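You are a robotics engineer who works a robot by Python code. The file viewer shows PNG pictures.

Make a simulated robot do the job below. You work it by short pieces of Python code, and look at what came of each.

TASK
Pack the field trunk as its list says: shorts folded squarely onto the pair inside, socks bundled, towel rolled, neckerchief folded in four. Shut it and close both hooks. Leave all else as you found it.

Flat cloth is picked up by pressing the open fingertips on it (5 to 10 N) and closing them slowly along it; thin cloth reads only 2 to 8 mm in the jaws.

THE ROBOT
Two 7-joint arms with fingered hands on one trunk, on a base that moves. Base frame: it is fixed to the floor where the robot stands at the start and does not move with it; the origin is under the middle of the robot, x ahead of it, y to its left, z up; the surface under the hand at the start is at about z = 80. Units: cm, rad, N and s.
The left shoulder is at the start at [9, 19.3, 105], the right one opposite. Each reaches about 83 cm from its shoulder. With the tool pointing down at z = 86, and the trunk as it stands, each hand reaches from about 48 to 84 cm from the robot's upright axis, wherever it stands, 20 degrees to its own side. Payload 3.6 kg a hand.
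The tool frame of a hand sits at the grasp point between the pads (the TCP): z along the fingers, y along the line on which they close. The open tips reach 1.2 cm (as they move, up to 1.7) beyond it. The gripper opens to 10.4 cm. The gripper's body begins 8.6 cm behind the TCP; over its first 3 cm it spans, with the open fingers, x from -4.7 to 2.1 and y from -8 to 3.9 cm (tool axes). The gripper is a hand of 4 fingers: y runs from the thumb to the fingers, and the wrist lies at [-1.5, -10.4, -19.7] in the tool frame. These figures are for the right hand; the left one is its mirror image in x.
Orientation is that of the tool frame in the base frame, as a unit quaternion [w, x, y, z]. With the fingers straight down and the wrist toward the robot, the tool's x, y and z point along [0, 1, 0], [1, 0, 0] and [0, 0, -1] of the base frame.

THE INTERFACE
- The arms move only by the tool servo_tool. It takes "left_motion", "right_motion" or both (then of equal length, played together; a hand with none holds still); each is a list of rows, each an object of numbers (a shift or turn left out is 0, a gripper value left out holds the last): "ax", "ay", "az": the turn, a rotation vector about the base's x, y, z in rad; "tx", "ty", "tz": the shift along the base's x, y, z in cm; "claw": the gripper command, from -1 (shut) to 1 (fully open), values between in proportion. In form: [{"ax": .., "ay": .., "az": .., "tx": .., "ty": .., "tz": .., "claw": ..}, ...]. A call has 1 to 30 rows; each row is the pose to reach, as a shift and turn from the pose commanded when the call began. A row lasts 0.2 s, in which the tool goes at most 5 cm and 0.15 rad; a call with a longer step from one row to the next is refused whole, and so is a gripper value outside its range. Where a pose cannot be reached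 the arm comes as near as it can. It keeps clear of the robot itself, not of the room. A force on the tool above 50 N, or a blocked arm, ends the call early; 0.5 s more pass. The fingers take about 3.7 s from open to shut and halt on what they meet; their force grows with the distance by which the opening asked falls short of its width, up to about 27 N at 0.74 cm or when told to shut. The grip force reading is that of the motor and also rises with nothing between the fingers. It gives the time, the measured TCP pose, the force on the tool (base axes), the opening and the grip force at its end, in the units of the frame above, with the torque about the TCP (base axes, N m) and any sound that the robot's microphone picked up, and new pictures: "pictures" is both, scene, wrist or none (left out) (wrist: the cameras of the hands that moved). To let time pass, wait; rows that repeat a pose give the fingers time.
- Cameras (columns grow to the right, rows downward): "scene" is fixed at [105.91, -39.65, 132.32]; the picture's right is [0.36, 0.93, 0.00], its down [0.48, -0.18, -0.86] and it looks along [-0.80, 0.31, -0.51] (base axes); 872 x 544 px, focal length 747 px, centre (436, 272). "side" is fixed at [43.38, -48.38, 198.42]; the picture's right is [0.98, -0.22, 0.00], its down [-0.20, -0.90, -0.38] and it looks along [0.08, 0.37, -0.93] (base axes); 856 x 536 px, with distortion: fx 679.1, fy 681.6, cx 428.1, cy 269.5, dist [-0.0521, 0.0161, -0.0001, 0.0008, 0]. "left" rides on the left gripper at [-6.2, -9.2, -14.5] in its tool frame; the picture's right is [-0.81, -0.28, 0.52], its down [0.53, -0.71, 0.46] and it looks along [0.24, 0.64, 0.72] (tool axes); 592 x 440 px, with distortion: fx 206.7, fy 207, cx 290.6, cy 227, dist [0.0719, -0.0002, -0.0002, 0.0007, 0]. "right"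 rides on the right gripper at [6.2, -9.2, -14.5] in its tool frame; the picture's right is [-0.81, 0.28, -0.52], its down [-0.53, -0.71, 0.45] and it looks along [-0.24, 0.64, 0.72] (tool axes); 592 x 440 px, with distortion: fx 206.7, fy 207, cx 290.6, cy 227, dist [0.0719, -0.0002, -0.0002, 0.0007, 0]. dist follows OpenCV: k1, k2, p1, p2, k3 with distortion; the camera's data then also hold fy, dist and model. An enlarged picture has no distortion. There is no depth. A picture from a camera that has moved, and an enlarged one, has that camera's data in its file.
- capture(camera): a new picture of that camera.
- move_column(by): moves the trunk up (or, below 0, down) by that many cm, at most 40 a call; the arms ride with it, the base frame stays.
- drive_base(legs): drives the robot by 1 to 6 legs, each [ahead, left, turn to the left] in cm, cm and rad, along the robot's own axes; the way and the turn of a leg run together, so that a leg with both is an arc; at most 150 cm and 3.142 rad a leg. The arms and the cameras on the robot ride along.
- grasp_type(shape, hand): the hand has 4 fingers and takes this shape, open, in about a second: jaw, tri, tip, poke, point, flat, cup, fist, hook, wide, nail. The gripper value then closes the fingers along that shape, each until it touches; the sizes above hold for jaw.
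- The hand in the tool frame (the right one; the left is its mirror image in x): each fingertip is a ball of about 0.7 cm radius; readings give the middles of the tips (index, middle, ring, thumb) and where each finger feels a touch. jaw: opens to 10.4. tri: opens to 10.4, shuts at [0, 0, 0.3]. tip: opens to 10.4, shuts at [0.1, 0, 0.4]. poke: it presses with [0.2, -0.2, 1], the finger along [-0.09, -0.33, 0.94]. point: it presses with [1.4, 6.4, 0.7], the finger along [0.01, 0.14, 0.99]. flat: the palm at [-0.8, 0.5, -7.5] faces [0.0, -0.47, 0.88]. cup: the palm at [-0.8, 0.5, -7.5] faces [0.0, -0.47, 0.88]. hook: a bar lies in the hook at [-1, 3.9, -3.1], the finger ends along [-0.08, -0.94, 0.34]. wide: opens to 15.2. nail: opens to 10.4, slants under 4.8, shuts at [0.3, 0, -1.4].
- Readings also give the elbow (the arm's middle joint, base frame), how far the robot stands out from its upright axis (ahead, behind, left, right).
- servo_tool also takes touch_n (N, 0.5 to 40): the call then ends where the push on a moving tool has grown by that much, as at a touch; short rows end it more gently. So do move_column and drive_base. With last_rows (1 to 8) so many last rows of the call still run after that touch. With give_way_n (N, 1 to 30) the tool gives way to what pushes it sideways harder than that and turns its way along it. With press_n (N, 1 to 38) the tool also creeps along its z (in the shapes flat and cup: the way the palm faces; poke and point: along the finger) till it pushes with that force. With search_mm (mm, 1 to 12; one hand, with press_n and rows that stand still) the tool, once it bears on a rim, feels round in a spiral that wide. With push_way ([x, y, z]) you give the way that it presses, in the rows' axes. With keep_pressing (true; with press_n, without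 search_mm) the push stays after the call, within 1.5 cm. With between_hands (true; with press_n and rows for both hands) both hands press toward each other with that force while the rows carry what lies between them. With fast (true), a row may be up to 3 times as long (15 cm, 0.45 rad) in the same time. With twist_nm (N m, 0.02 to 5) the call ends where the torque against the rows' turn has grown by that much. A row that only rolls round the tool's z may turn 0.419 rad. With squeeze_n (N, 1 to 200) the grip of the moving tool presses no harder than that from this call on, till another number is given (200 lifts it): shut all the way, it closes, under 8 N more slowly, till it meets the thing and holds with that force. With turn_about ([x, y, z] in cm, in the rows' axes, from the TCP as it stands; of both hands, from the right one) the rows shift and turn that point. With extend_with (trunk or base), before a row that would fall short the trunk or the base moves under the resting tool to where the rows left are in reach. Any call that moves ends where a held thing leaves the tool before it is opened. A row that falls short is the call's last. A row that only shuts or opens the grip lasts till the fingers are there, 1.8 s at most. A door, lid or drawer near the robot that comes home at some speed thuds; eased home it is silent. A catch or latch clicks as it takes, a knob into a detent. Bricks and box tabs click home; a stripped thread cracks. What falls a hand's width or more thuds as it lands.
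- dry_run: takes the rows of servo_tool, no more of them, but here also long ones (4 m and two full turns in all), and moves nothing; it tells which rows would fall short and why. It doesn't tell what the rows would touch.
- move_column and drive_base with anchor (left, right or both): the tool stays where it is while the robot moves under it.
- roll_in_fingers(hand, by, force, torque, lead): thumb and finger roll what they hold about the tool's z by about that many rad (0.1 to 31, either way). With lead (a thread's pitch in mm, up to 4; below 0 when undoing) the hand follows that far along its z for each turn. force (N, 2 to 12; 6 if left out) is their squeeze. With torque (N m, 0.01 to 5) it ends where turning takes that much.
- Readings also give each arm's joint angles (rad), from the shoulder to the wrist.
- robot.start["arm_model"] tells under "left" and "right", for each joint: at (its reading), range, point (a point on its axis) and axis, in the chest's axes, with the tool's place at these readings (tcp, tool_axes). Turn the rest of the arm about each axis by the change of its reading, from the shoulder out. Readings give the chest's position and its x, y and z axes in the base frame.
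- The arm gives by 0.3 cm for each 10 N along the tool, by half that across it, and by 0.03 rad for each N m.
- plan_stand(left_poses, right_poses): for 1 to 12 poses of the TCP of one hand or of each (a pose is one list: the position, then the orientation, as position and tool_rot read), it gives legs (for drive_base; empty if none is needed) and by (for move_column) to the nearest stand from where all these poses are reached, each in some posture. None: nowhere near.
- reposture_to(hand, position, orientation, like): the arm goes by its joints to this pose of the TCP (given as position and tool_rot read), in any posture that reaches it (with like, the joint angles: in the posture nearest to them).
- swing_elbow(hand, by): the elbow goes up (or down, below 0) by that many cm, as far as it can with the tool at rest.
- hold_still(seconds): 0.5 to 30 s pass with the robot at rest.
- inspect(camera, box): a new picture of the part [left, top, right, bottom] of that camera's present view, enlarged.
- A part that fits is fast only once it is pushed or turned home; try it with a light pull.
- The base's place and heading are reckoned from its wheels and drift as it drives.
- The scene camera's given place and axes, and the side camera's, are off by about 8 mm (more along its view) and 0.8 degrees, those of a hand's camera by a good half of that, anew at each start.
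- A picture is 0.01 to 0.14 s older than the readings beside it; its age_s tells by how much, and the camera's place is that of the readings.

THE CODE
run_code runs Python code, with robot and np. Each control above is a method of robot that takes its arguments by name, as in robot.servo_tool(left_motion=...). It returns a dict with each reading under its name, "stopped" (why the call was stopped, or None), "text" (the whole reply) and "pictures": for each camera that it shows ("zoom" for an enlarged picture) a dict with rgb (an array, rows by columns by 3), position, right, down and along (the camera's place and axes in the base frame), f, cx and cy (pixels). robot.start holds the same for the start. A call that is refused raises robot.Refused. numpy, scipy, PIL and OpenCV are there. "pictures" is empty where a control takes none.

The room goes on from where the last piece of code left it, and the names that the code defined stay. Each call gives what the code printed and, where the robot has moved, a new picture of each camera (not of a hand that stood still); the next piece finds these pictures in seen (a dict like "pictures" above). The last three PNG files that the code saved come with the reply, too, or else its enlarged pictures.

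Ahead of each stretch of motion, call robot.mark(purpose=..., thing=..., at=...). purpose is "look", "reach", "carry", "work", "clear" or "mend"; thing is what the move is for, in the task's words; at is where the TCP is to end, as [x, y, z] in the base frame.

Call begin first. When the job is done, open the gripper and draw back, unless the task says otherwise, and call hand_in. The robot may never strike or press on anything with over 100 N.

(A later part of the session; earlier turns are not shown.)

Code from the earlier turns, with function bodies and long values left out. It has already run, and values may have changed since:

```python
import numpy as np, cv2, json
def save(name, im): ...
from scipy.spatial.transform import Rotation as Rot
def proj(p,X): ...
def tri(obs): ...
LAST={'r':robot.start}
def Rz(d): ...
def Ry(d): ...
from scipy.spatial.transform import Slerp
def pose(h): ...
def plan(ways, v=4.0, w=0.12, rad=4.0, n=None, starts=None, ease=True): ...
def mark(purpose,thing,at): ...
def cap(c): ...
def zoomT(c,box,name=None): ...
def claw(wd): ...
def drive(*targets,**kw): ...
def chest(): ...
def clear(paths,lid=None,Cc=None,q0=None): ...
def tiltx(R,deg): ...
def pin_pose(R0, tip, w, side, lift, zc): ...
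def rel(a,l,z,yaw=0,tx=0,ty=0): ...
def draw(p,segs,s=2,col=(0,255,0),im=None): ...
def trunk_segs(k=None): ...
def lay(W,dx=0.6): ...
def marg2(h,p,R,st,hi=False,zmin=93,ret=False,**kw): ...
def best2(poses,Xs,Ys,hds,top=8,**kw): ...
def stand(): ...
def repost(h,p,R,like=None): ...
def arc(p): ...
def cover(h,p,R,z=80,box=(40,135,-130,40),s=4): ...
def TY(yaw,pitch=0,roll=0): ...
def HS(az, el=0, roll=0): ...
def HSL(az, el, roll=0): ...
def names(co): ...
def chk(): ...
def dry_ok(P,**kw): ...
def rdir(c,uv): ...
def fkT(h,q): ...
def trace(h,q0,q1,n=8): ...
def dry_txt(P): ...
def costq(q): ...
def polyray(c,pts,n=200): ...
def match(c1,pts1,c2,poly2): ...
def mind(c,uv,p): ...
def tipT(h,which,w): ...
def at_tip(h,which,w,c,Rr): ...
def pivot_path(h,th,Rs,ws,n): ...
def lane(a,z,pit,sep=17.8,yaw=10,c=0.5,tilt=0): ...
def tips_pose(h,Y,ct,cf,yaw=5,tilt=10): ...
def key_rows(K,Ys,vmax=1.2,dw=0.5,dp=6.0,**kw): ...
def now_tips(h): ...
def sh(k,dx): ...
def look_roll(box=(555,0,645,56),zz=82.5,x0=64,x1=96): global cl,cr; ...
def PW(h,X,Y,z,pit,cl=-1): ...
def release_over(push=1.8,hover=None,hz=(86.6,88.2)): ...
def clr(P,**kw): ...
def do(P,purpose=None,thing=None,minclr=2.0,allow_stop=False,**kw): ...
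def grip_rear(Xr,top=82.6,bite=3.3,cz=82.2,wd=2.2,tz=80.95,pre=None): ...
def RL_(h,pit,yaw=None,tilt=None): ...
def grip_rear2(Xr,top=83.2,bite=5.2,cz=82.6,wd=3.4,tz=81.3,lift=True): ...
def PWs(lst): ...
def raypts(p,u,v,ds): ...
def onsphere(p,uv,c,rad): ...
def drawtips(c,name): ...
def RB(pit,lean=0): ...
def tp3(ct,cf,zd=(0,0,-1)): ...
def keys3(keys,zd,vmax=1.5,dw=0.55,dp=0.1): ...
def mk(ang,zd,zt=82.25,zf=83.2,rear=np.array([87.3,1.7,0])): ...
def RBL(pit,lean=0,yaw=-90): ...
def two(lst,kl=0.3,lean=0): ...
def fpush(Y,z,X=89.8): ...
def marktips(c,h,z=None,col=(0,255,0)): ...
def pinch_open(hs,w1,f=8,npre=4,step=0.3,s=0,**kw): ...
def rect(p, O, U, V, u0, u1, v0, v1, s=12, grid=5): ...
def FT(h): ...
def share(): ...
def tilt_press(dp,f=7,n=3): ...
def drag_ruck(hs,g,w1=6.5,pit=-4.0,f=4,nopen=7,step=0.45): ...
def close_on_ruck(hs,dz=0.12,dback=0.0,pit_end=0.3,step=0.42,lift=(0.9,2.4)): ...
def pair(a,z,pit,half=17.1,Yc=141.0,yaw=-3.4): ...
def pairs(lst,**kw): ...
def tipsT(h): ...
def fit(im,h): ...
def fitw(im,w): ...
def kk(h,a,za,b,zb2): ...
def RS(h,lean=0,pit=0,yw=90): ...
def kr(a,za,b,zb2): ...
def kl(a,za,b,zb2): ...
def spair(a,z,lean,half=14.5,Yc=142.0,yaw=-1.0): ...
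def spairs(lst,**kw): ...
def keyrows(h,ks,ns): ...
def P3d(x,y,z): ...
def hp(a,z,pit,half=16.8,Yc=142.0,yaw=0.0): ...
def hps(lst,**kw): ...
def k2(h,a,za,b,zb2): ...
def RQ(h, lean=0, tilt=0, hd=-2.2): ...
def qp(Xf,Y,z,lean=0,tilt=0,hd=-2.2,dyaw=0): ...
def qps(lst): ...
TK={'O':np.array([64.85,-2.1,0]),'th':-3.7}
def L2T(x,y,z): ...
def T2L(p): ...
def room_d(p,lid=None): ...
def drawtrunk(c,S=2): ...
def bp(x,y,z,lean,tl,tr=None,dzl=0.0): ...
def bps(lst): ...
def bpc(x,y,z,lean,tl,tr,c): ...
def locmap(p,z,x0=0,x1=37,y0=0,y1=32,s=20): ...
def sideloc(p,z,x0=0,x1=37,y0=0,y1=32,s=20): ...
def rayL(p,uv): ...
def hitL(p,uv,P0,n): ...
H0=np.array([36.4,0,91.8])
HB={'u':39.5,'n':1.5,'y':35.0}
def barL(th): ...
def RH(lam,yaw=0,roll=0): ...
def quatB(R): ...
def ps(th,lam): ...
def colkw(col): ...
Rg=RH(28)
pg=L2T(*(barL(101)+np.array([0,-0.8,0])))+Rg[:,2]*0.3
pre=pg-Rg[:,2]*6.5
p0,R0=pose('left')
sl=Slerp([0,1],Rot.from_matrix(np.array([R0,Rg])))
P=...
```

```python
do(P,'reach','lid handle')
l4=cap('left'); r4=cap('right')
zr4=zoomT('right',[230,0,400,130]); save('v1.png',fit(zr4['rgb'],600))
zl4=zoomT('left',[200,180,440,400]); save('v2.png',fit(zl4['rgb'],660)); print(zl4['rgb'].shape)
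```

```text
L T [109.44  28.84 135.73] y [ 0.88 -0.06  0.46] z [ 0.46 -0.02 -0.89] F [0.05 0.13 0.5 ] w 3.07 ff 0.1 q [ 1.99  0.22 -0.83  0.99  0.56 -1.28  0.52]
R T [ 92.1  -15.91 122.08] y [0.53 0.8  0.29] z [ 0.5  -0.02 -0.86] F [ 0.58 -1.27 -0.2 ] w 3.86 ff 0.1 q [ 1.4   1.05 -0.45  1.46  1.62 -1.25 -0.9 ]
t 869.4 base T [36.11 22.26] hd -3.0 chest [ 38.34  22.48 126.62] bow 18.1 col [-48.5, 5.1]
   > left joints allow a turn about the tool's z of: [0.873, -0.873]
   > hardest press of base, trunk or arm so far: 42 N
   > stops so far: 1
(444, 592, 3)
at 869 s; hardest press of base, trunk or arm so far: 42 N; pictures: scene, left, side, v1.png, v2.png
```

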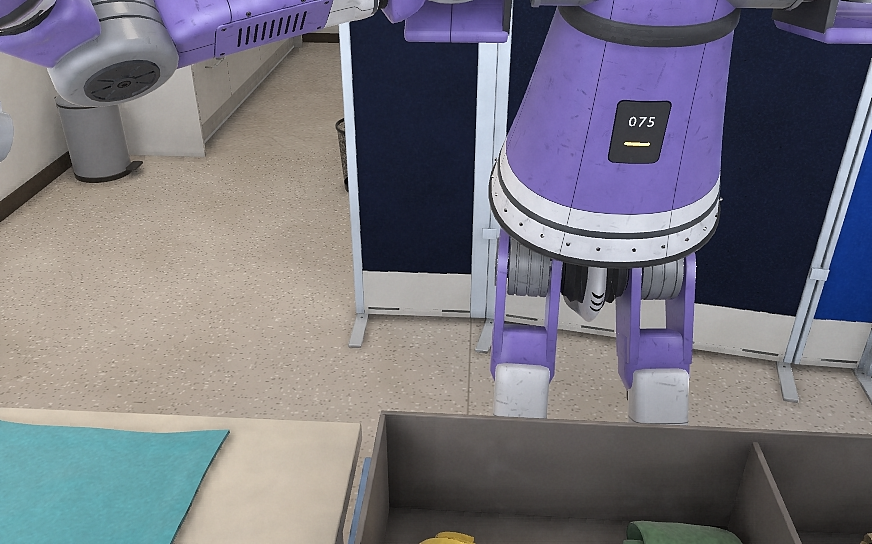

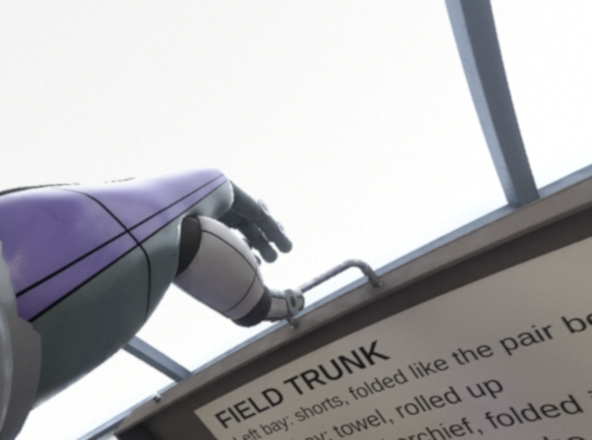

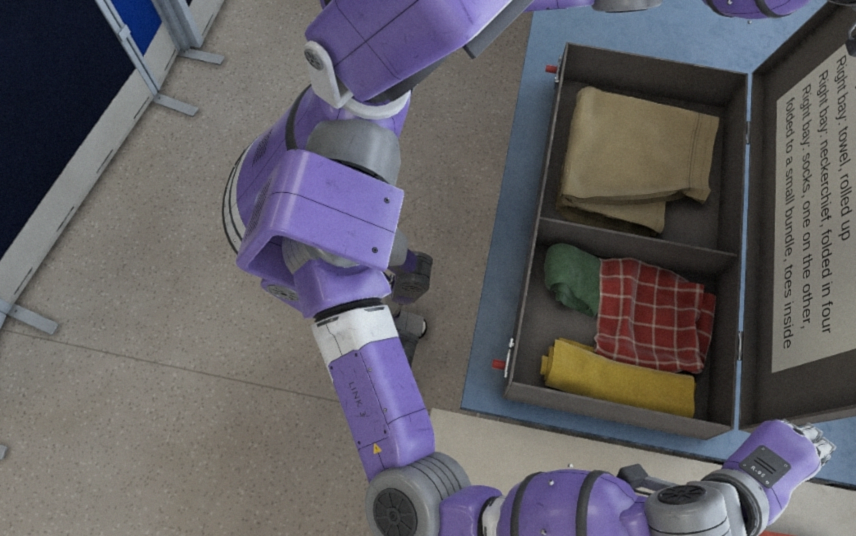

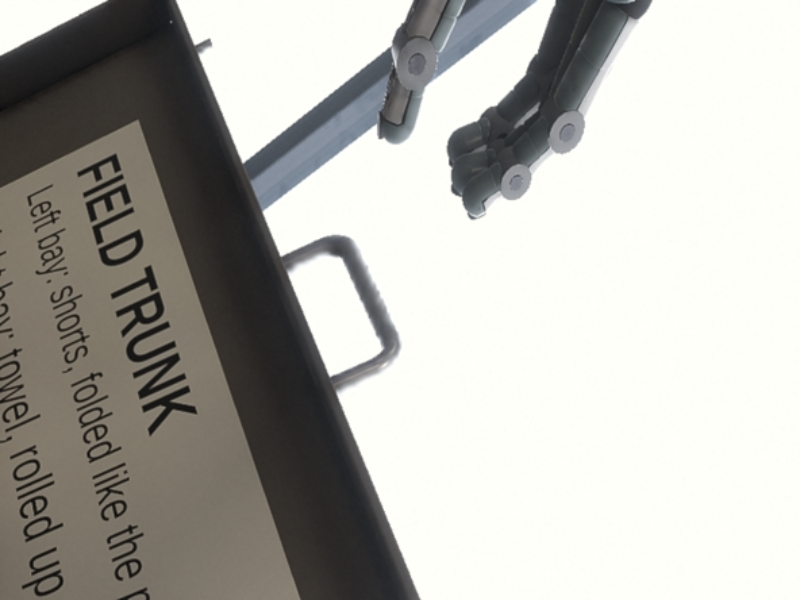

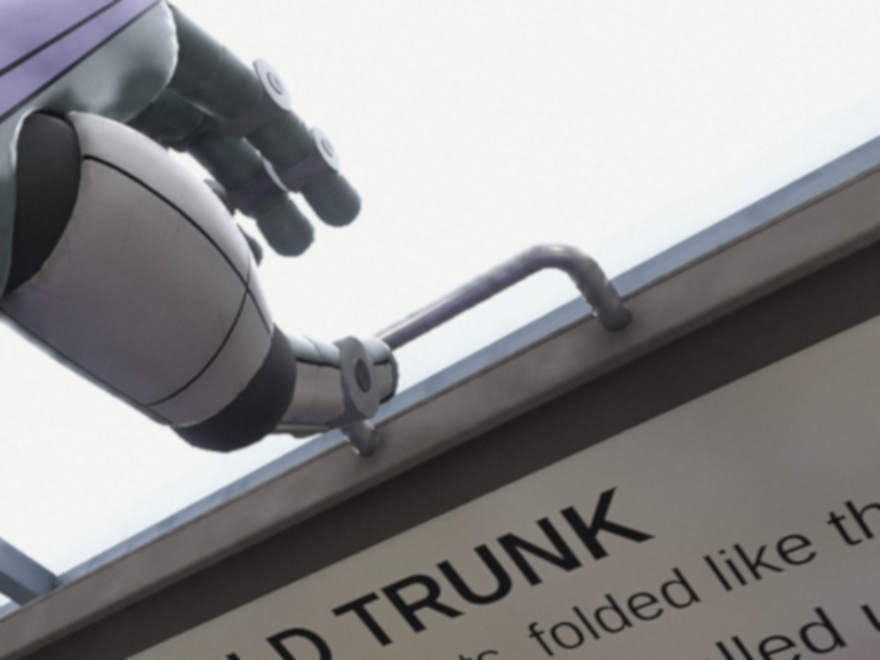

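```python
kl=444/660; kr=0.74
pL,RLq=pose('left'); tips=[pL+RLq@np.array(t) for t in LAST['r']['left_fingertips']]
print([np.round(T2L(t),2) for t in tips])
print('pred in right zoom',[np.round(np.array(proj(zr4,t))/kr) for t in tips])
print('pred in left zoom',[np.round(np.array(proj(zl4,t))/kl) for t in tips])
obs={'index':((476,200),(337,202)),'middle':((464,178),(292,232)),'thumb':((394,127),(378,372)),'near elbow':((391,352),(556,256)),'near post base':((335,384),(617,316)),'far post base':((286,263),(364,440))}
for nm,(a_,b_) in obs.items():
    X,e=tri([(zr4,np.array(a_)*kr),(zl4,np.array(b_)*kl)]); print(nm,np.round(T2L(X),2),e)
# bar as a line: meet of the two planes of sight
def plane(p,a_,b_):
    o,v1=rayL(p,a_); _,v2=rayL(p,b_); nn=np.cross(v1,v2); nn/=np.linalg.norm(nn); return nn,nn@o
n1,d1=plane(zr4,np.array((355,265))*kr,np.array((386,330))*kr); n2,d2=plane(zl4,np.array((400,335))*kl,np.array((520,265))*kl)
for yy in (31,34,37): print(np.round(np.linalg.solve(np.array([n1,n2,[0,1,0]]),[d1,d2,yy]),2))
print(n1,n2)
```

```text
[array([ 44.87,  33.13, 136.41]), array([ 44.85,  34.9 , 136.47]), array([ 44.65,  36.42, 136.81]), array([ 40.52,  33.73, 134.38])]
pred in right zoom [array([[500., 205.]]), array([[489., 183.]]), array([[484., 156.]]), array([[423., 130.]])]
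pred in left zoom [array([[357., 196.]]), array([[310., 224.]]), array([[264., 244.]]), array([[385., 348.]])]
index [ 45.04  34.11 136.03] [0.5, 0.5]
middle [ 45.03  35.94 136.02] [0.49, 0.49]
thumb [ 40.42  34.54 133.56] [0.3, 0.3]
near elbow [ 45.66  29.56 129.87] [0.37, 0.37]
near post base [ 45.01  28.99 127.  ] [0.36, 0.36]
far post base [ 45.5   39.76 126.84] [0.32, 0.32]
[ 46.74  31.   129.86]
[ 46.72  34.   129.81]
[ 46.69  37.   129.76]
[ 0.03 -0.02 -1.  ] [-0.6  -0.02 -0.8 ]
at 869 s; hardest press of base, trunk or arm so far: 42 N; pictures: none, as the robot has not moved
```

```python
oa=np.array((26,4)); 
for ob in (np.array((19,-7)),np.array((10,-4)),np.array((0,0))):
    for nm,(a_,b_) in obs.items():
        if nm in('middle','thumb'): continue
        X,e=tri([(zr4,(np.array(a_)+oa)*kr),(zl4,(np.array(b_)+ob)*kl)]); print(nm,np.round(T2L(X),2),e,end=' | ')
    n1,d1=plane(zr4,(np.array((355,265))+oa)*kr,(np.array((386,330))+oa)*kr); n2,d2=plane(zl4,(np.array((400,335))+ob)*kl,(np.array((520,265))+ob)*kl)
    print('\n  bar',np.round(np.linalg.solve(np.array([n1,n2,[0,1,0]]),[d1,d2,34]),2))
im=marktips(zl4,'left',zl4) if False else None
```

```text
index [ 44.86  33.12 136.49] [0.03, 0.03] | near elbow [ 45.46  28.65 130.48] [0.14, 0.14] | near post base [ 44.81  28.1  127.7 ] [0.13, 0.13] | far post base [ 45.05  38.22 127.73] [0.16, 0.16] | 
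  bar [ 45.29  34.   130.74]
index [ 45.05  33.45 136.51] [0.06, 0.06] | near elbow [ 45.64  28.94 130.46] [0.18, 0.18] | near post base [ 44.97  28.38 127.66] [0.18, 0.18] | far post base [ 45.24  38.65 127.69] [0.22, 0.22] | 
  bar [ 45.39  34.   130.74]
index [ 45.27  33.83 136.53] [0.11, 0.11] | near elbow [ 45.83  29.27 130.43] [0.24, 0.24] | near post base [ 45.15  28.7  127.61] [0.24, 0.24] | far post base [ 45.45  39.13 127.64] [0.3, 0.3] | 
  bar [ 45.48  34.   130.74]
at 869 s; hardest press of base, trunk or arm so far: 42 N; pictures: none, as the robot has not moved
```

```python
HB.update(u=39.9,n=1.36,y=33.6); print(barL(101))
def gpose(th,lam,dz=0.3):
    R=RH(lam); return L2T(*(barL(th)+np.array([0,-0.8,0])))+R[:,2]*dz,R
pg,Rg=gpose(101,28)
P=plan({'left':[(pg-Rg[:,2]*3,Rg,None),(pg,Rg,None)]},v=1.2,rad=1)
do(P,'reach','lid handle',minclr=None,touch_n=4)
F0={'left':FT('left')}; print(F0)
l5=cap('left'); zl5=zoomT('left',[200,180,440,400]); save('v2.png',fit(zl5['rgb'],660))
zr5=zoomT('right',[250,20,370,110]); save('v1.png',fit(zr5['rgb'],600))
```

```text
[ 45.35  33.6  130.71]
L T [112.38  27.64 130.35] y [ 0.88 -0.06  0.47] z [ 0.47 -0.04 -0.88] F [0.09 0.04 0.2 ] w 3.07 ff 0.0 q [ 1.91  0.19 -0.88  0.91  0.53 -1.13  0.55]
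R T [ 92.09 -15.9  122.09] y [0.53 0.8  0.29] z [ 0.5  -0.02 -0.86] F [ 0.7  -1.55  0.  ] w 3.86 ff 0.0 q [ 1.4   1.05 -0.45  1.46  1.62 -1.25 -0.91]
t 872.4 base T [36.11 22.26] hd -3.0 chest [ 38.27  22.49 126.74] bow 17.9 col [-48.5, 5.1]
   > left joints allow a turn about the tool's z of: [0.698, -0.698]
   > hardest press of base, trunk or arm so far: 42 N
   > stops so far: 1
{'left': (array([0.09, 0.04, 0.2 ]), array([ 0.  ,  0.02, -0.01]))}
at 872 s; hardest press of base, trunk or arm so far: 42 N; pictures: scene, left, side, v2.png, v1.png
```

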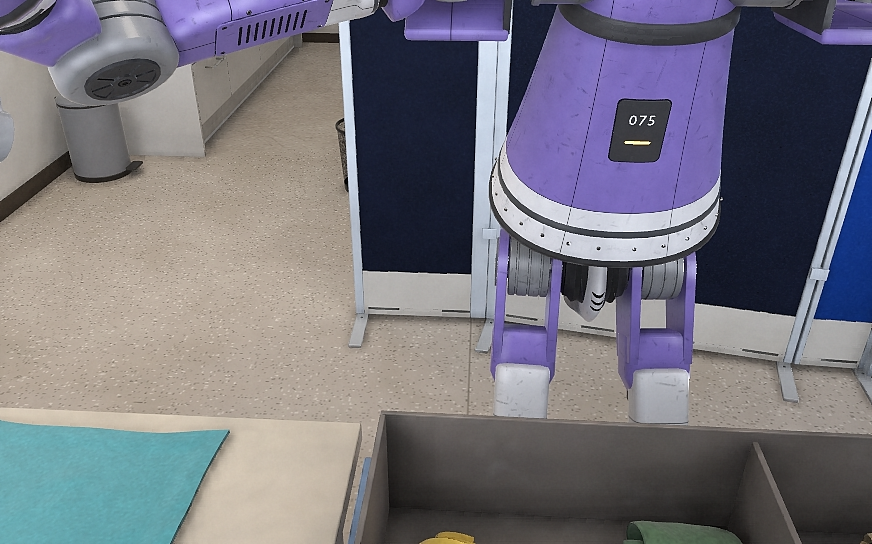

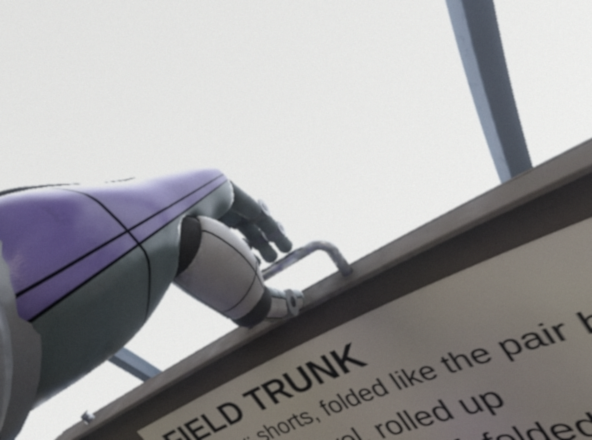

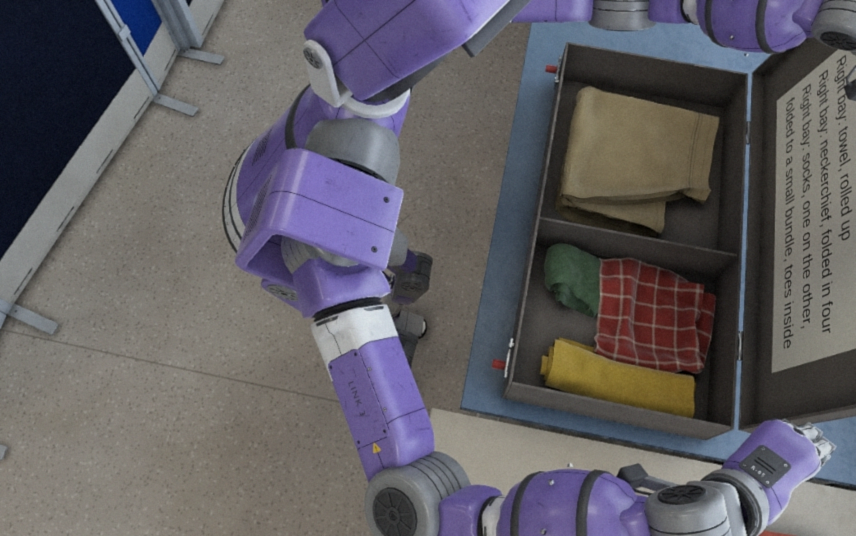

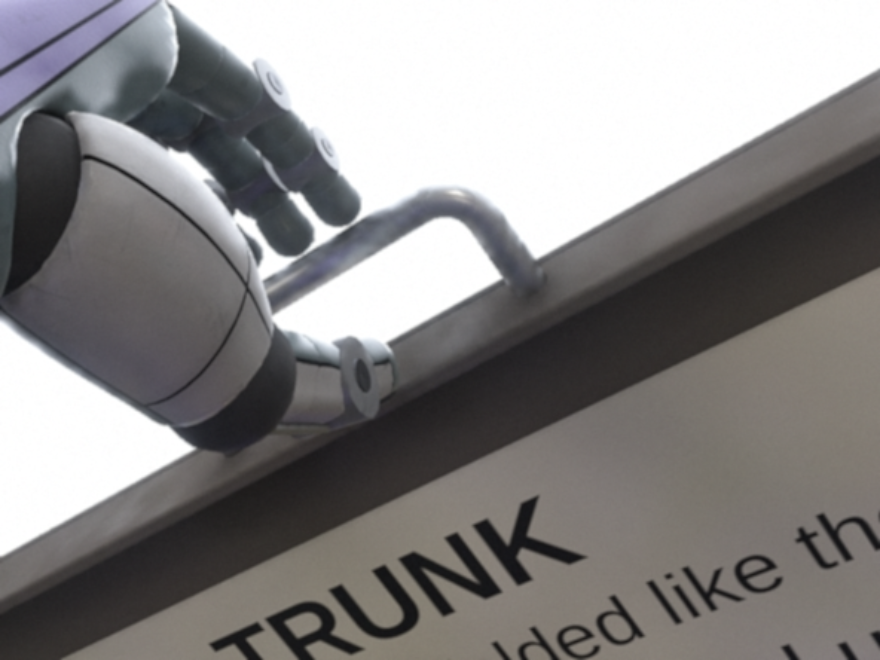

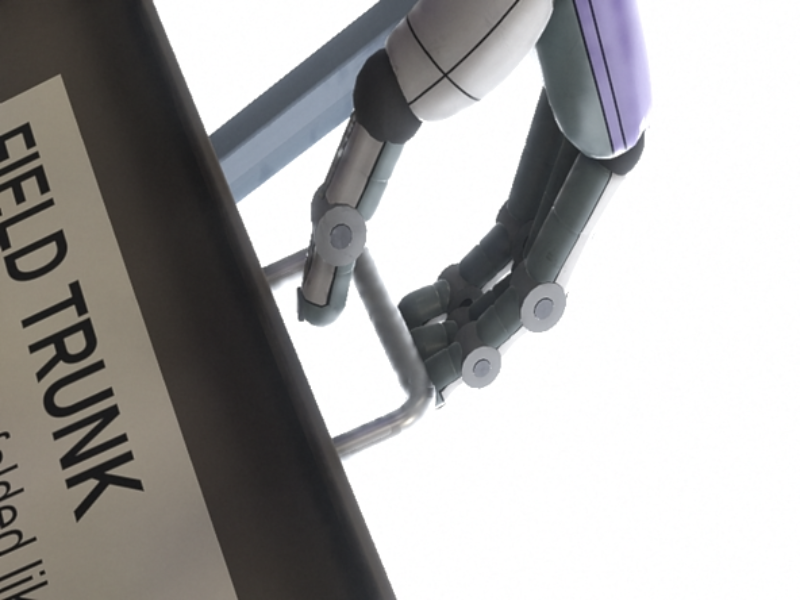

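```python
pL,RLq=pose('left'); tips=[pL+RLq@np.array(t) for t in LAST['r']['left_fingertips']]
print('pred in right zoom',[np.round(np.array(proj(zr5,t))/kr) for t in tips])
oa5=np.array(proj(zr5,tips[3]))[0]/kr-np.array((322,303)); print(oa5)
for ob in (np.array((19,-7)),np.array((10,-4))):
    n1,d1=plane(zr5,(np.array((365,275))+oa5)*kr,(np.array((410,372))+oa5)*kr); n2,d2=plane(zl5,(np.array((285,290))+ob)*kl,(np.array((405,212))+ob)*kl)
    q=np.linalg.solve(np.array([n1,n2,[0,1,0]]),[d1,d2,33]); print(np.round(q,2),'tool',np.round(RLq.T@(L2T(*q)-pL),2))
```

```text
pred in right zoom [array([[462., 394.]]), array([[449., 363.]]), array([[444., 327.]]), array([[355., 310.]])]
[33.25  6.95]
[ 45.78  33.   130.62] tool [ 0.25  0.37 -0.11]
[ 45.92  33.   130.63] tool [ 0.25  0.49 -0.06]
at 872 s; hardest press of base, trunk or arm so far: 42 N; pictures: none, as the robot has not moved
```

```python
pg2=pg+Rg[:,1]*0.4+Rg[:,2]*0.25
P={'left':[(pg+(pg2-pg)*0.6,Rg,-1),(pg2,Rg,-1)]+[(pg2,Rg,-1)]*5}
do(P,'reach','lid handle',minclr=None,allow_stop=True,squeeze_n=20)
print(LAST['r']['text'][-1500:])
zl5=zoomT('left',[200,180,440,400]); save('v2.png',fit(zl5['rgb'],660))
zr5=zoomT('right',[250,20,370,110]); save('v1.png',fit(zr5['rgb'],600))
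```

```text
L T [112.92  27.67 130.38] y [ 0.88 -0.06  0.47] z [ 0.47 -0.03 -0.88] F [2.2  0.23 0.  ] w 0.53 ff 19.8 q [ 1.92  0.17 -0.88  0.86  0.53 -1.11  0.54]
R T [ 92.12 -15.89 122.07] y [0.53 0.8  0.29] z [ 0.5  -0.02 -0.86] F [ 0.7  -1.55  0.  ] w 3.86 ff 0.1 q [ 1.4   1.05 -0.45  1.46  1.62 -1.25 -0.91]
t 874.2 base T [36.11 22.26] hd -3.0 chest [ 38.31  22.49 126.74] bow 18.0 col [-48.5, 5.1]
   > left_touch: [[-0.61, 0.5, 0.25], [1.12, 0.43, 0.2], [2.78, 0.62, 0.05], [0.05, -0.37, 0.11]]
   > left joints allow a turn about the tool's z of: [0.698, -0.698]
   > hardest press of base, trunk or arm so far: 42 N
   > stops so far: 1
time_s: 874.2
left_position: [114.27, -21.45, 130.38]
left_tool_rot: [0.209, 0.831, 0.499, 0.125]
left_wrist_force: [2.1, -0.7, 0.0]
left_mean force: [1.88, -0.89, 0.8]
left_torque: [0.04, -0.06, -0.12]
left_gripper_width: 0.53
left_finger_force: 19.8
left_shape: jaw
left_fingertips: [[-0.61, 0.89, 0.3], [1.16, 0.86, 0.32], [2.83, 1.11, 0.17], [-0.1, -0.86, 0.16]]
left_touch: [[-0.61, 0.5, 0.25], [1.12, 0.43, 0.2], [2.78, 0.62, 0.05], [0.05, -0.37, 0.11]]
left_joint angles: [1.923, 0.173, -0.878, 0.86, 0.531, -1.11, 0.536]
left_elbow: [83.7, 9.3, 129.2]
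right_position: [77.33, -52.53, 122.07]
right_tool_rot: [0.261, 0.497, 0.828, 0.018]
right_wrist_force: [0.0, -1.7, 0.0]
right_mean force: [-0.02, -1.65, -0.13]
right_torque: [0.14, -0.01, 0.2]
right_gripper_width: 3.86
right_finger_force: 0.1
right_shape: jaw
right_fingertips: [[0.61, 2.69, 0.39], [-1.14, 2.69, 0.38], [-2.8, 2.75, -0.03], [0.07, -2.83, 0.31]]
right_joint angles: [1.396, 1.052, -0.452, 1.457, 1.62, -1.253, -0.908]
right_elbow: [38.8, -44.1, 120.7]
left joints allow a turn about the tool's z of: [0.698, -0.698]
trunk travel left (down, up): [-48.5, 5.1]
robot x, y, heading: [42.08, 5.36, -0.478]
stands out: [80.0, 26.0, 30.0, 55.0]
chest position: [44.18, 4.66, 126.74]
chest axes: [[0.8438, -0.4392, -0.3084], [0.4617, 0.8871, 0.0], [0.2736, -0.1423, 0.9513]]
hardest press of base, trunk or arm so far: 42 N
stops so far: 1
at 874 s; hardest press of base, trunk or arm so far: 42 N; pictures: scene, left, side, v2.png, v1.png
```

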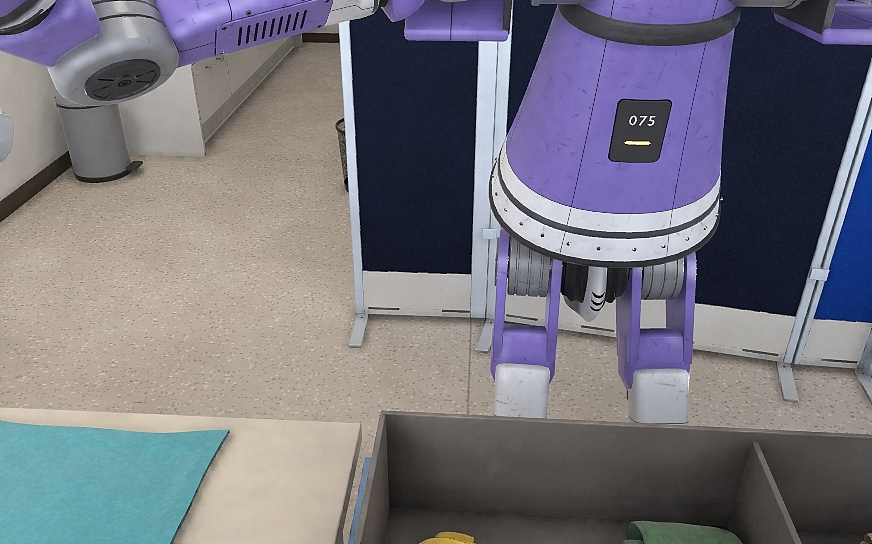

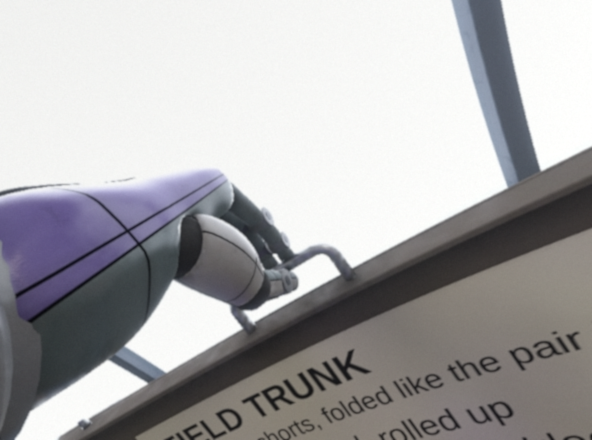

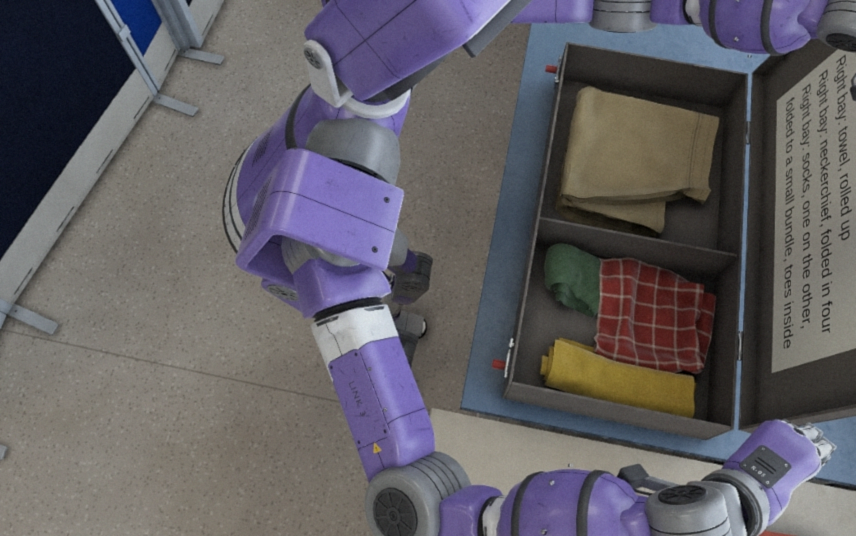

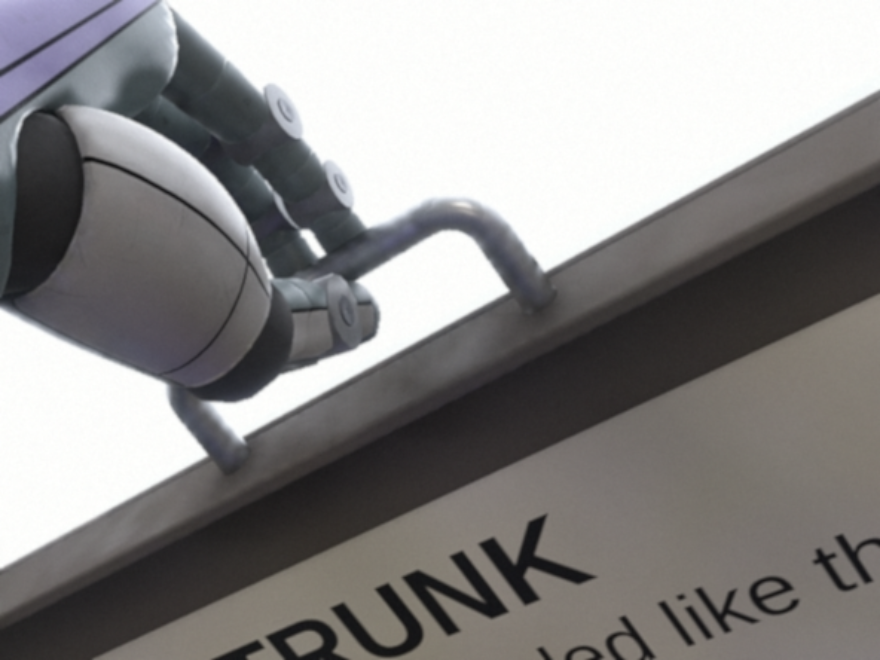

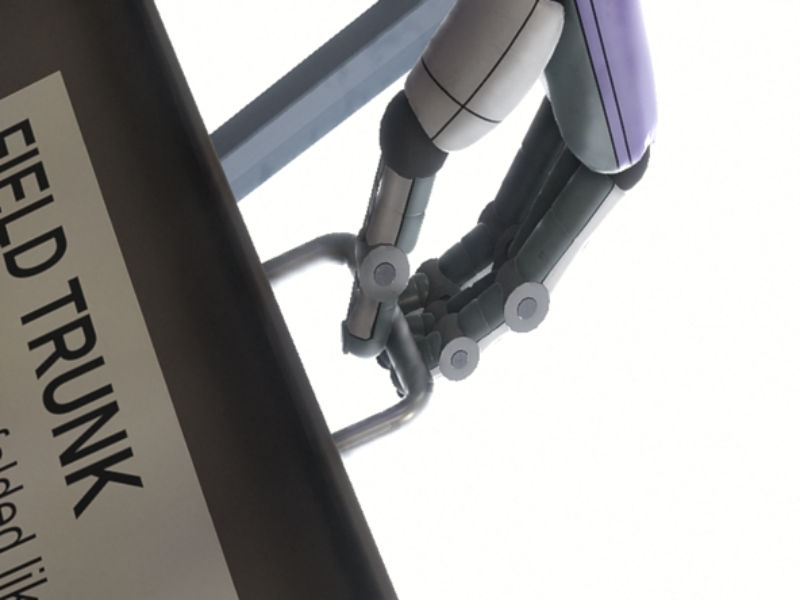

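```python
pL,RLq=pose('left'); bb=T2L(pL+RLq@np.array([0,0.07,0.12])); a=np.radians(101)
u=np.array([-np.cos(a),0,np.sin(a)]); n=np.array([np.sin(a),0,np.cos(a)])
HB.update(u=float((bb-H0)@u),n=float((bb-H0)@n),y=float(bb[1])); print(HB)
def gpose(th,lam,bz=0.12,by=0.07):
    R=RH(lam); return L2T(*barL(th))-R@np.array([0,by,bz]),R
def ease(n,a0=True,a1=True):
    w=np.ones(n)
    if a0: w[:2]=(0.35,0.75)
    if a1: w[-2:]=(0.7,0.3)
    return np.cumsum(w)/w.sum()
P={'left':[gpose(101-29*s,28+13*s,0.12-0.25*min(1,2*s))+(None,) for s in ease(13)]}
print(dry_txt(P))
for i,s in enumerate(ease(13)):
    if i%4==0: print(round(101-29*s),clr({'left':[P['left'][i]]},lid=np.radians(101-29*s))[1].strip(), clr({'right':[pose('right')+(None,)]},lid=np.radians(101-29*s))[0])
```

```text
{'u': 39.66441301990738, 'n': 2.2448179250856852, 'y': 32.81166434874341}
dry: every row is in reach
100 left least clearance (np.float64(6.1), 'thumbbase', 'lid', 0) joint margin 0.59 end q [ 1.91  0.19 -0.88  0.92  0.53 -1.14  0.55] 17.3
90 left least clearance (np.float64(6.3), 'thumbbase', 'lid', 0) joint margin 0.67 end q [ 1.8   0.37 -0.87  1.43  0.46 -1.34  0.73] 12.6
80 left least clearance (np.float64(6.6), 'thumbbase', 'lid', 0) joint margin 0.5 end q [ 1.71  0.5  -0.86  1.84  0.4  -1.5   0.87] 9.2
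72 left least clearance (np.float64(6.9), 'thumbbase', 'lid', 0) joint margin 0.39 end q [ 1.65  0.58 -0.86  2.1   0.35 -1.62  0.97] 8.7
at 874 s; hardest press of base, trunk or arm so far: 42 N; pictures: scene, side
```

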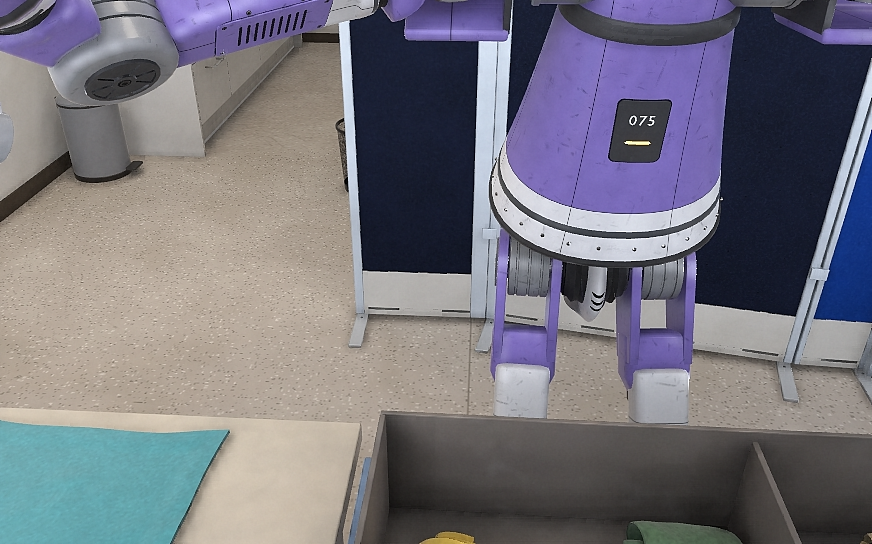

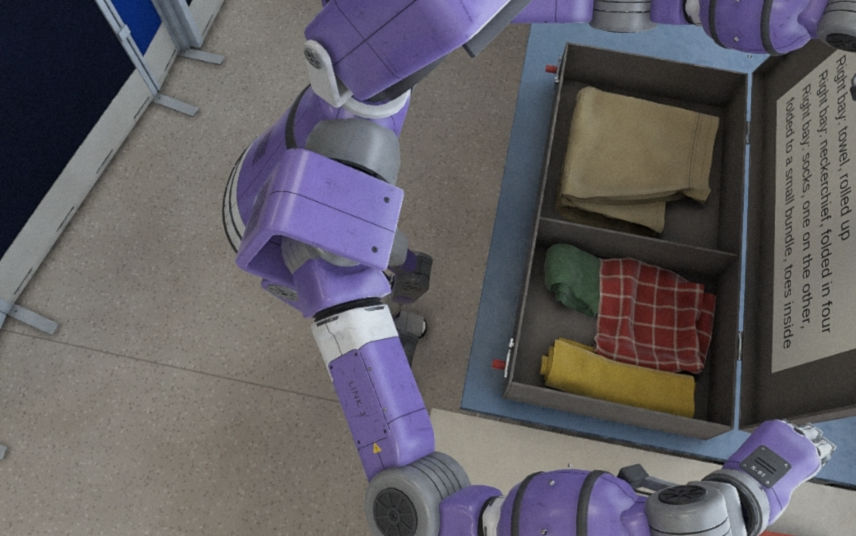

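```python
do(P,'work','lid',minclr=None,allow_stop=True)
print(LAST['r']['left_fingertips'],LAST['r'].get('left_touch'))
zl5=zoomT('left',[200,180,440,400]); save('v2.png',fit(zl5['rgb'],660))
```

```text
L T [ 93.34  29.11 129.92] y [ 0.75 -0.05  0.65] z [ 0.65 -0.04 -0.76] F [  2.75   2.89 -12.8 ] w 0.36 ff 19.7 q [ 1.64  0.58 -0.85  2.1   0.35 -1.61  0.96]
R T [ 92.23 -15.84 122.11] y [0.53 0.8  0.29] z [ 0.5  -0.02 -0.86] F [ 0.59 -1.05 -0.1 ] w 3.86 ff 0.0 q [ 1.4   1.05 -0.45  1.46  1.62 -1.25 -0.91]
t 877.3 base T [36.11 22.26] hd -3.0 chest [ 38.43  22.55 126.75] bow 18.0 col [-48.5, 5.1]
   > left_touch: [[-0.57, 0.3, -0.23], [1.13, 0.28, -0.05], [2.81, 0.4, -0.21], [0.03, -0.54, -0.24]]
   > left joints allow a turn about the tool's z of: [4.014, -0.524]
   > hardest press of base, trunk or arm so far: 42 N
   > stops so far: 1
[[-0.64, 0.59, 0.25], [1.06, 0.57, 0.31], [2.78, 0.96, -0.06], [0.06, -0.85, 0.2]] [[-0.57, 0.3, -0.23], [1.13, 0.28, -0.05], [2.81, 0.4, -0.21], [0.03, -0.54, -0.24]]
at 877 s; hardest press of base, trunk or arm so far: 42 N; pictures: scene, left, side, v2.png
```

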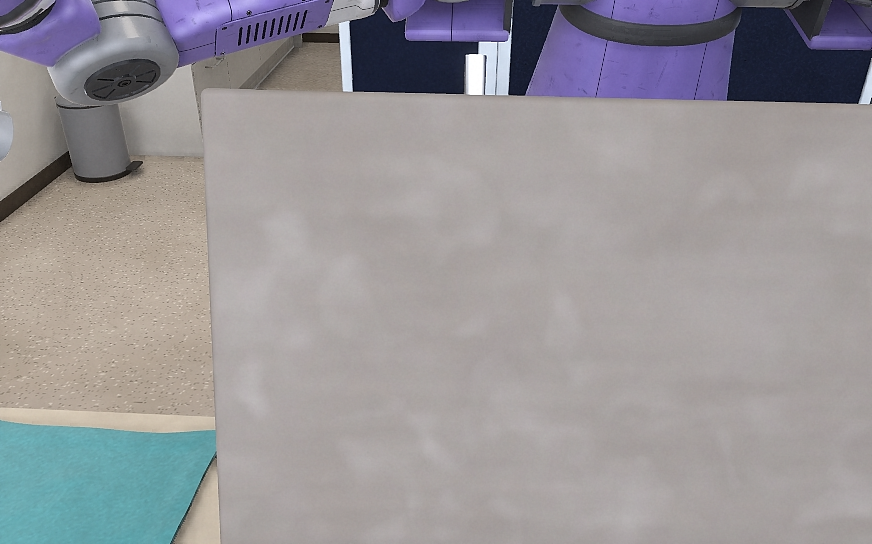

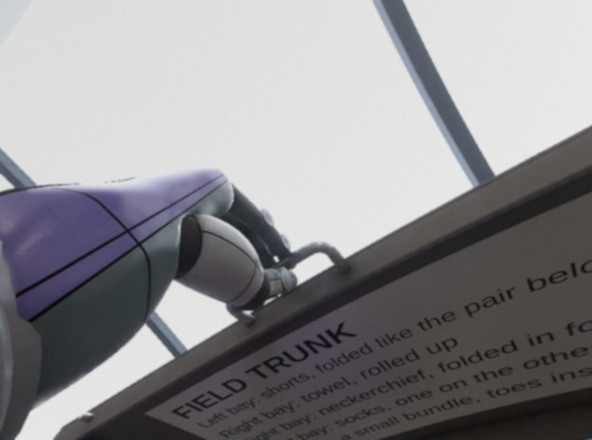

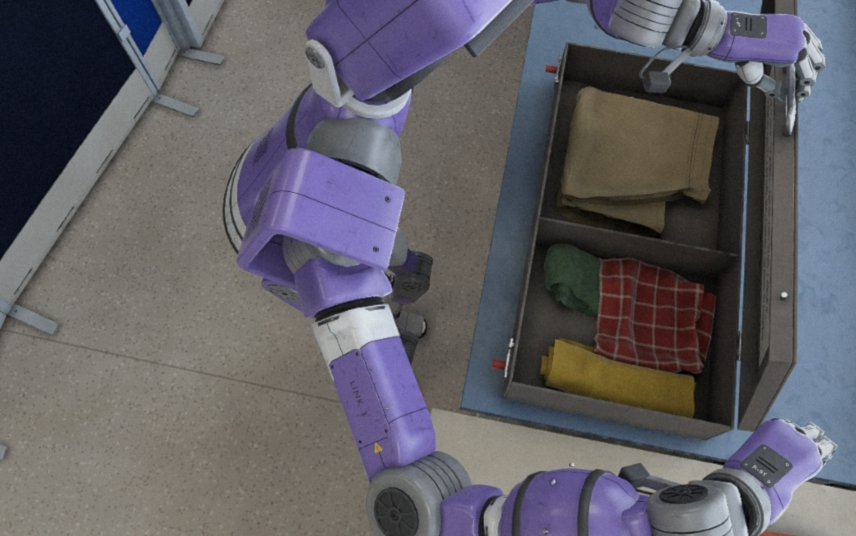

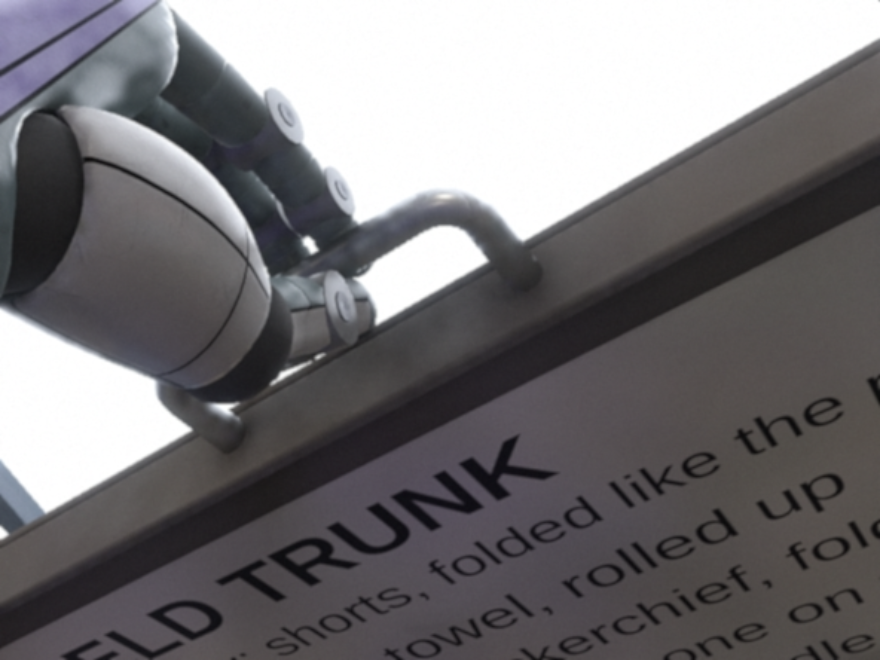

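```python
print([marg2('left',*pose('left'),(X,Y,-3.3),**colkw(20)) for X,Y in ((36.1,22.3),(30,25),(24,27),(18,29.5),(14,31))])
mark('work','lid',pose('left')[0])
drive((14,31,-3.3),anchor='left')
print(LAST['r']['left_fingertips'],LAST['r'].get('left_touch'))
```

```text
[0.41, 0.68, 0.87, 0.7, 0.43]
legs [[-22.553, 7.51, -0.005]]
L T [ 93.49  29.05 129.96] y [ 0.76 -0.04  0.65] z [ 0.65 -0.04 -0.76] F [ 2.11  5.02 -9.9 ] w 0.29 ff 20.2 q [ 1.89  0.04 -0.96  0.79  0.25 -0.9   0.79]
R T [ 69.96  -7.61 122.06] y [0.54 0.79 0.29] z [ 0.5  -0.03 -0.86] F [ 0.62 -1.37 -0.1 ] w 3.86 ff 0.0 q [ 1.4   1.05 -0.45  1.46  1.62 -1.25 -0.9 ]
t 882.8 base T [14.38 31.26] hd -3.6 chest [ 16.53  31.2  126.6 ] bow 18.2 col [-48.4, 5.2]
   > left_touch: [[-0.67, 0.37, -0.25], [1.1, 0.35, -0.11], [2.71, 0.55, -0.29], [-0.01, -0.4, -0.3]]
   > hardest press of base, trunk or arm so far: 42 N
   > stops so far: 1
[[-0.64, 0.59, 0.25], [1.06, 0.57, 0.31], [2.71, 0.86, 0.03], [-0.04, -0.7, 0.18]] [[-0.67, 0.37, -0.25], [1.1, 0.35, -0.11], [2.71, 0.55, -0.29], [-0.01, -0.4, -0.3]]
at 883 s; hardest press of base, trunk or arm so far: 42 N; pictures: scene, right, side
```

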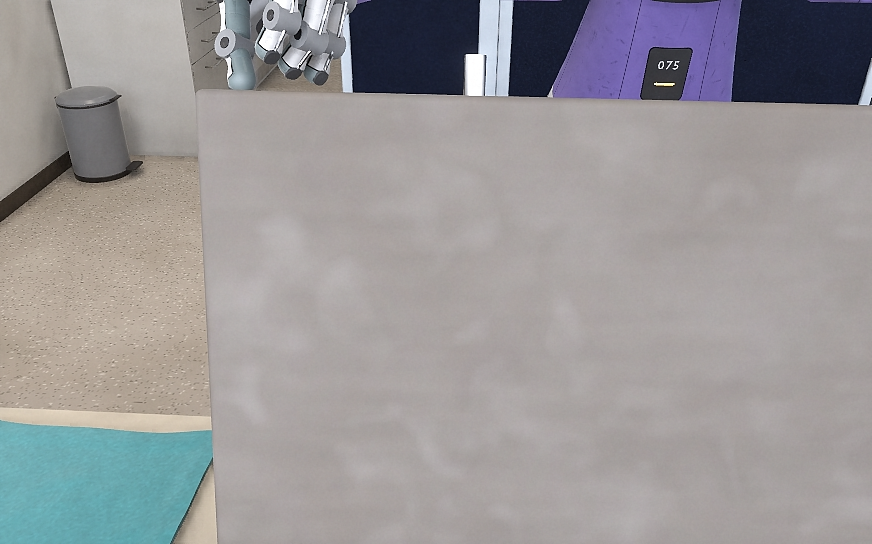

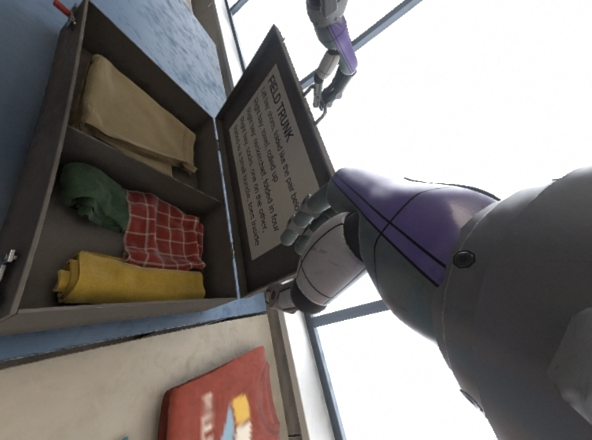

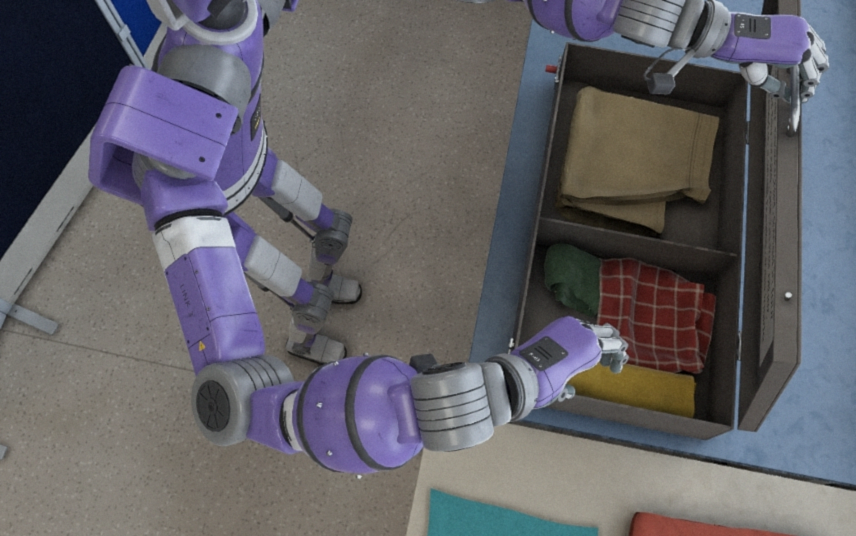

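```python
pL,RLq=pose('left'); bb=T2L(pL+RLq@np.array([0,0.0,-0.3])); print(bb)
H0=np.array([36.2,0,91.8])   # odometry shift of the last drive
dv=bb-H0; rad_=np.hypot(dv[0],dv[2]); HB.update(n=2.0,u=float(np.sqrt(rad_**2-4)),y=float(bb[1])+0.1)
th0=np.degrees(np.arctan2(dv[2],-dv[0])-np.arctan2(HB['n'],HB['u'])); print(HB,th0,barL(0))
def RK(h,lam,psi): return Rz(TK['th'])@Ry(-lam)@TY(psi if h=='right' else -psi,0)
N=22; ss=ease(N); ths=th0+(6-th0)*ss
PL=[gpose(t_,41+(74-41)*s,-0.3,0.0)+(None,) for t_,s in zip(ths,ss)]
Rk=RK('right',72,25)
p0,R0=pose('right'); sl=Slerp([0,1],Rot.from_matrix(np.array([R0,Rk])))
PR=plan({'right':[(L2T(-7,-3,112),sl([0.4]).as_matrix()[0],claw(4)),(L2T(-11.5,5.5,91),Rk,claw(4))]},n=N,rad=8)['right']
P={'left':PL,'right':PR}
print(dry_txt(P))
qq={h:LAST['r'][h+'_joint angles'] for h in P}
for i in range(0,N,3):
    print(round(ths[i]),np.round(T2L(PR[i][0]),1),clr({h:[P[h][i]] for h in P},lid=np.radians(ths[i]))[1].replace('\n',' || '))
```

```text
[ 26.38  32.93 130.19]
{'u': 39.573870211269714, 'n': 2.0, 'y': 33.02901730868249} 72.75147685465028 [-3.37 33.03 93.8 ]
dry: every row is in reach
72 [  4.9  -5.1 121.6] left least clearance (np.float64(6.8), 'knuck', 'lid', 0) joint margin 0.48 end q [ 1.86  0.08 -0.97  0.89  0.23 -0.93  0.82] || right least clearance (np.float64(19.6), 'knuck', 'lid', 0) joint margin 0.79 end q [ 1.35  1.08 -0.43  1.51  1.64 -1.21 -0.89] || 
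62 [  0.7  -4.3 118.2] left least clearance (np.float64(7.0), 'knuck', 'lid', 0) joint margin 0.66 end q [ 1.69  0.26 -0.99  1.39  0.08 -1.13  0.98] || right least clearance (np.float64(18.9), 'knuck', 'lid', 0) joint margin 0.71 end q [ 0.87  1.34 -0.24  1.8   1.78 -0.82 -0.85] || 
52 [ -3.6  -3.5 114.5] left least clearance (np.float64(7.1), 'knuck', 'lid', 0) joint margin 0.74 end q [ 1.54  0.37 -1.03  1.74 -0.09 -1.26  1.1 ] || right least clearance (np.float64(18.4), 'knuck', 'lid', 0) joint margin 0.37 end q [ 0.95  1.74 -0.78  2.04  2.49 -0.21 -1.42] || 
43 [ -6.8  -2.1 110. ] left least clearance (np.float64(7.1), 'knuck', 'lid', 0) joint margin 0.55 end q [ 1.38  0.44 -1.1   1.97 -0.32 -1.34  1.2 ] || right least clearance (np.float64(17.4), 'knuck', 'lid', 0) joint margin 0.33 end q [ 1.33  1.77 -1.38  2.19  1.26  0.16 -0.33] || 
33 [ -8.5  -0.1 104.9] left least clearance (np.float64(7.1), 'knuck', 'lid', 0) joint margin 0.43 end q [ 1.21  0.49 -1.2   2.08 -0.61 -1.36  1.31] || right least clearance (np.float64(16.0), 'knuck', 'lid', 0) joint margin 0.3 end q [ 0.55  1.72 -0.98  2.21  1.64  0.67 -0.84] || 
23 [-9.6  2.  99.7] left least clearance (np.float64(7.0), 'knuck', 'lid', 0) joint margin 0.45 end q [ 1.03  0.51 -1.29  2.06 -0.94 -1.35  1.46] || right least clearance (np.float64(14.7), 'knuck', 'lid', 0) joint margin 0.38 end q [ 0.18  1.48 -0.75  2.13  1.54  0.85 -0.97] || 
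13 [-10.8   4.1  94.5] left least clearance (np.float64(6.9), 'knuck', 'lid', 0) joint margin 0.61 end q [ 0.88  0.5  -1.35  1.91 -1.25 -1.33  1.67] || right least clearance (np.float64(13.8), 'thumbbase', 'table', 0) joint margin 0.55 end q [-0.01  1.12 -0.58  1.96  1.24  0.85 -0.93] || 
6 [-11.5   5.5  91. ] left least clearance (np.float64(6.8), 'knuck', 'lid', 0) joint margin 0.66 end q [ 0.8   0.46 -1.38  1.74 -1.43 -1.34  1.84] || right least clearance (np.float64(11.0), 'thumbbase', 'table', 0) joint margin 0.71 end q [-0.    0.92 -0.59  1.8   1.03  0.91 -0.84] ||
at 883 s; hardest press of base, trunk or arm so far: 42 N; pictures: scene, side
```

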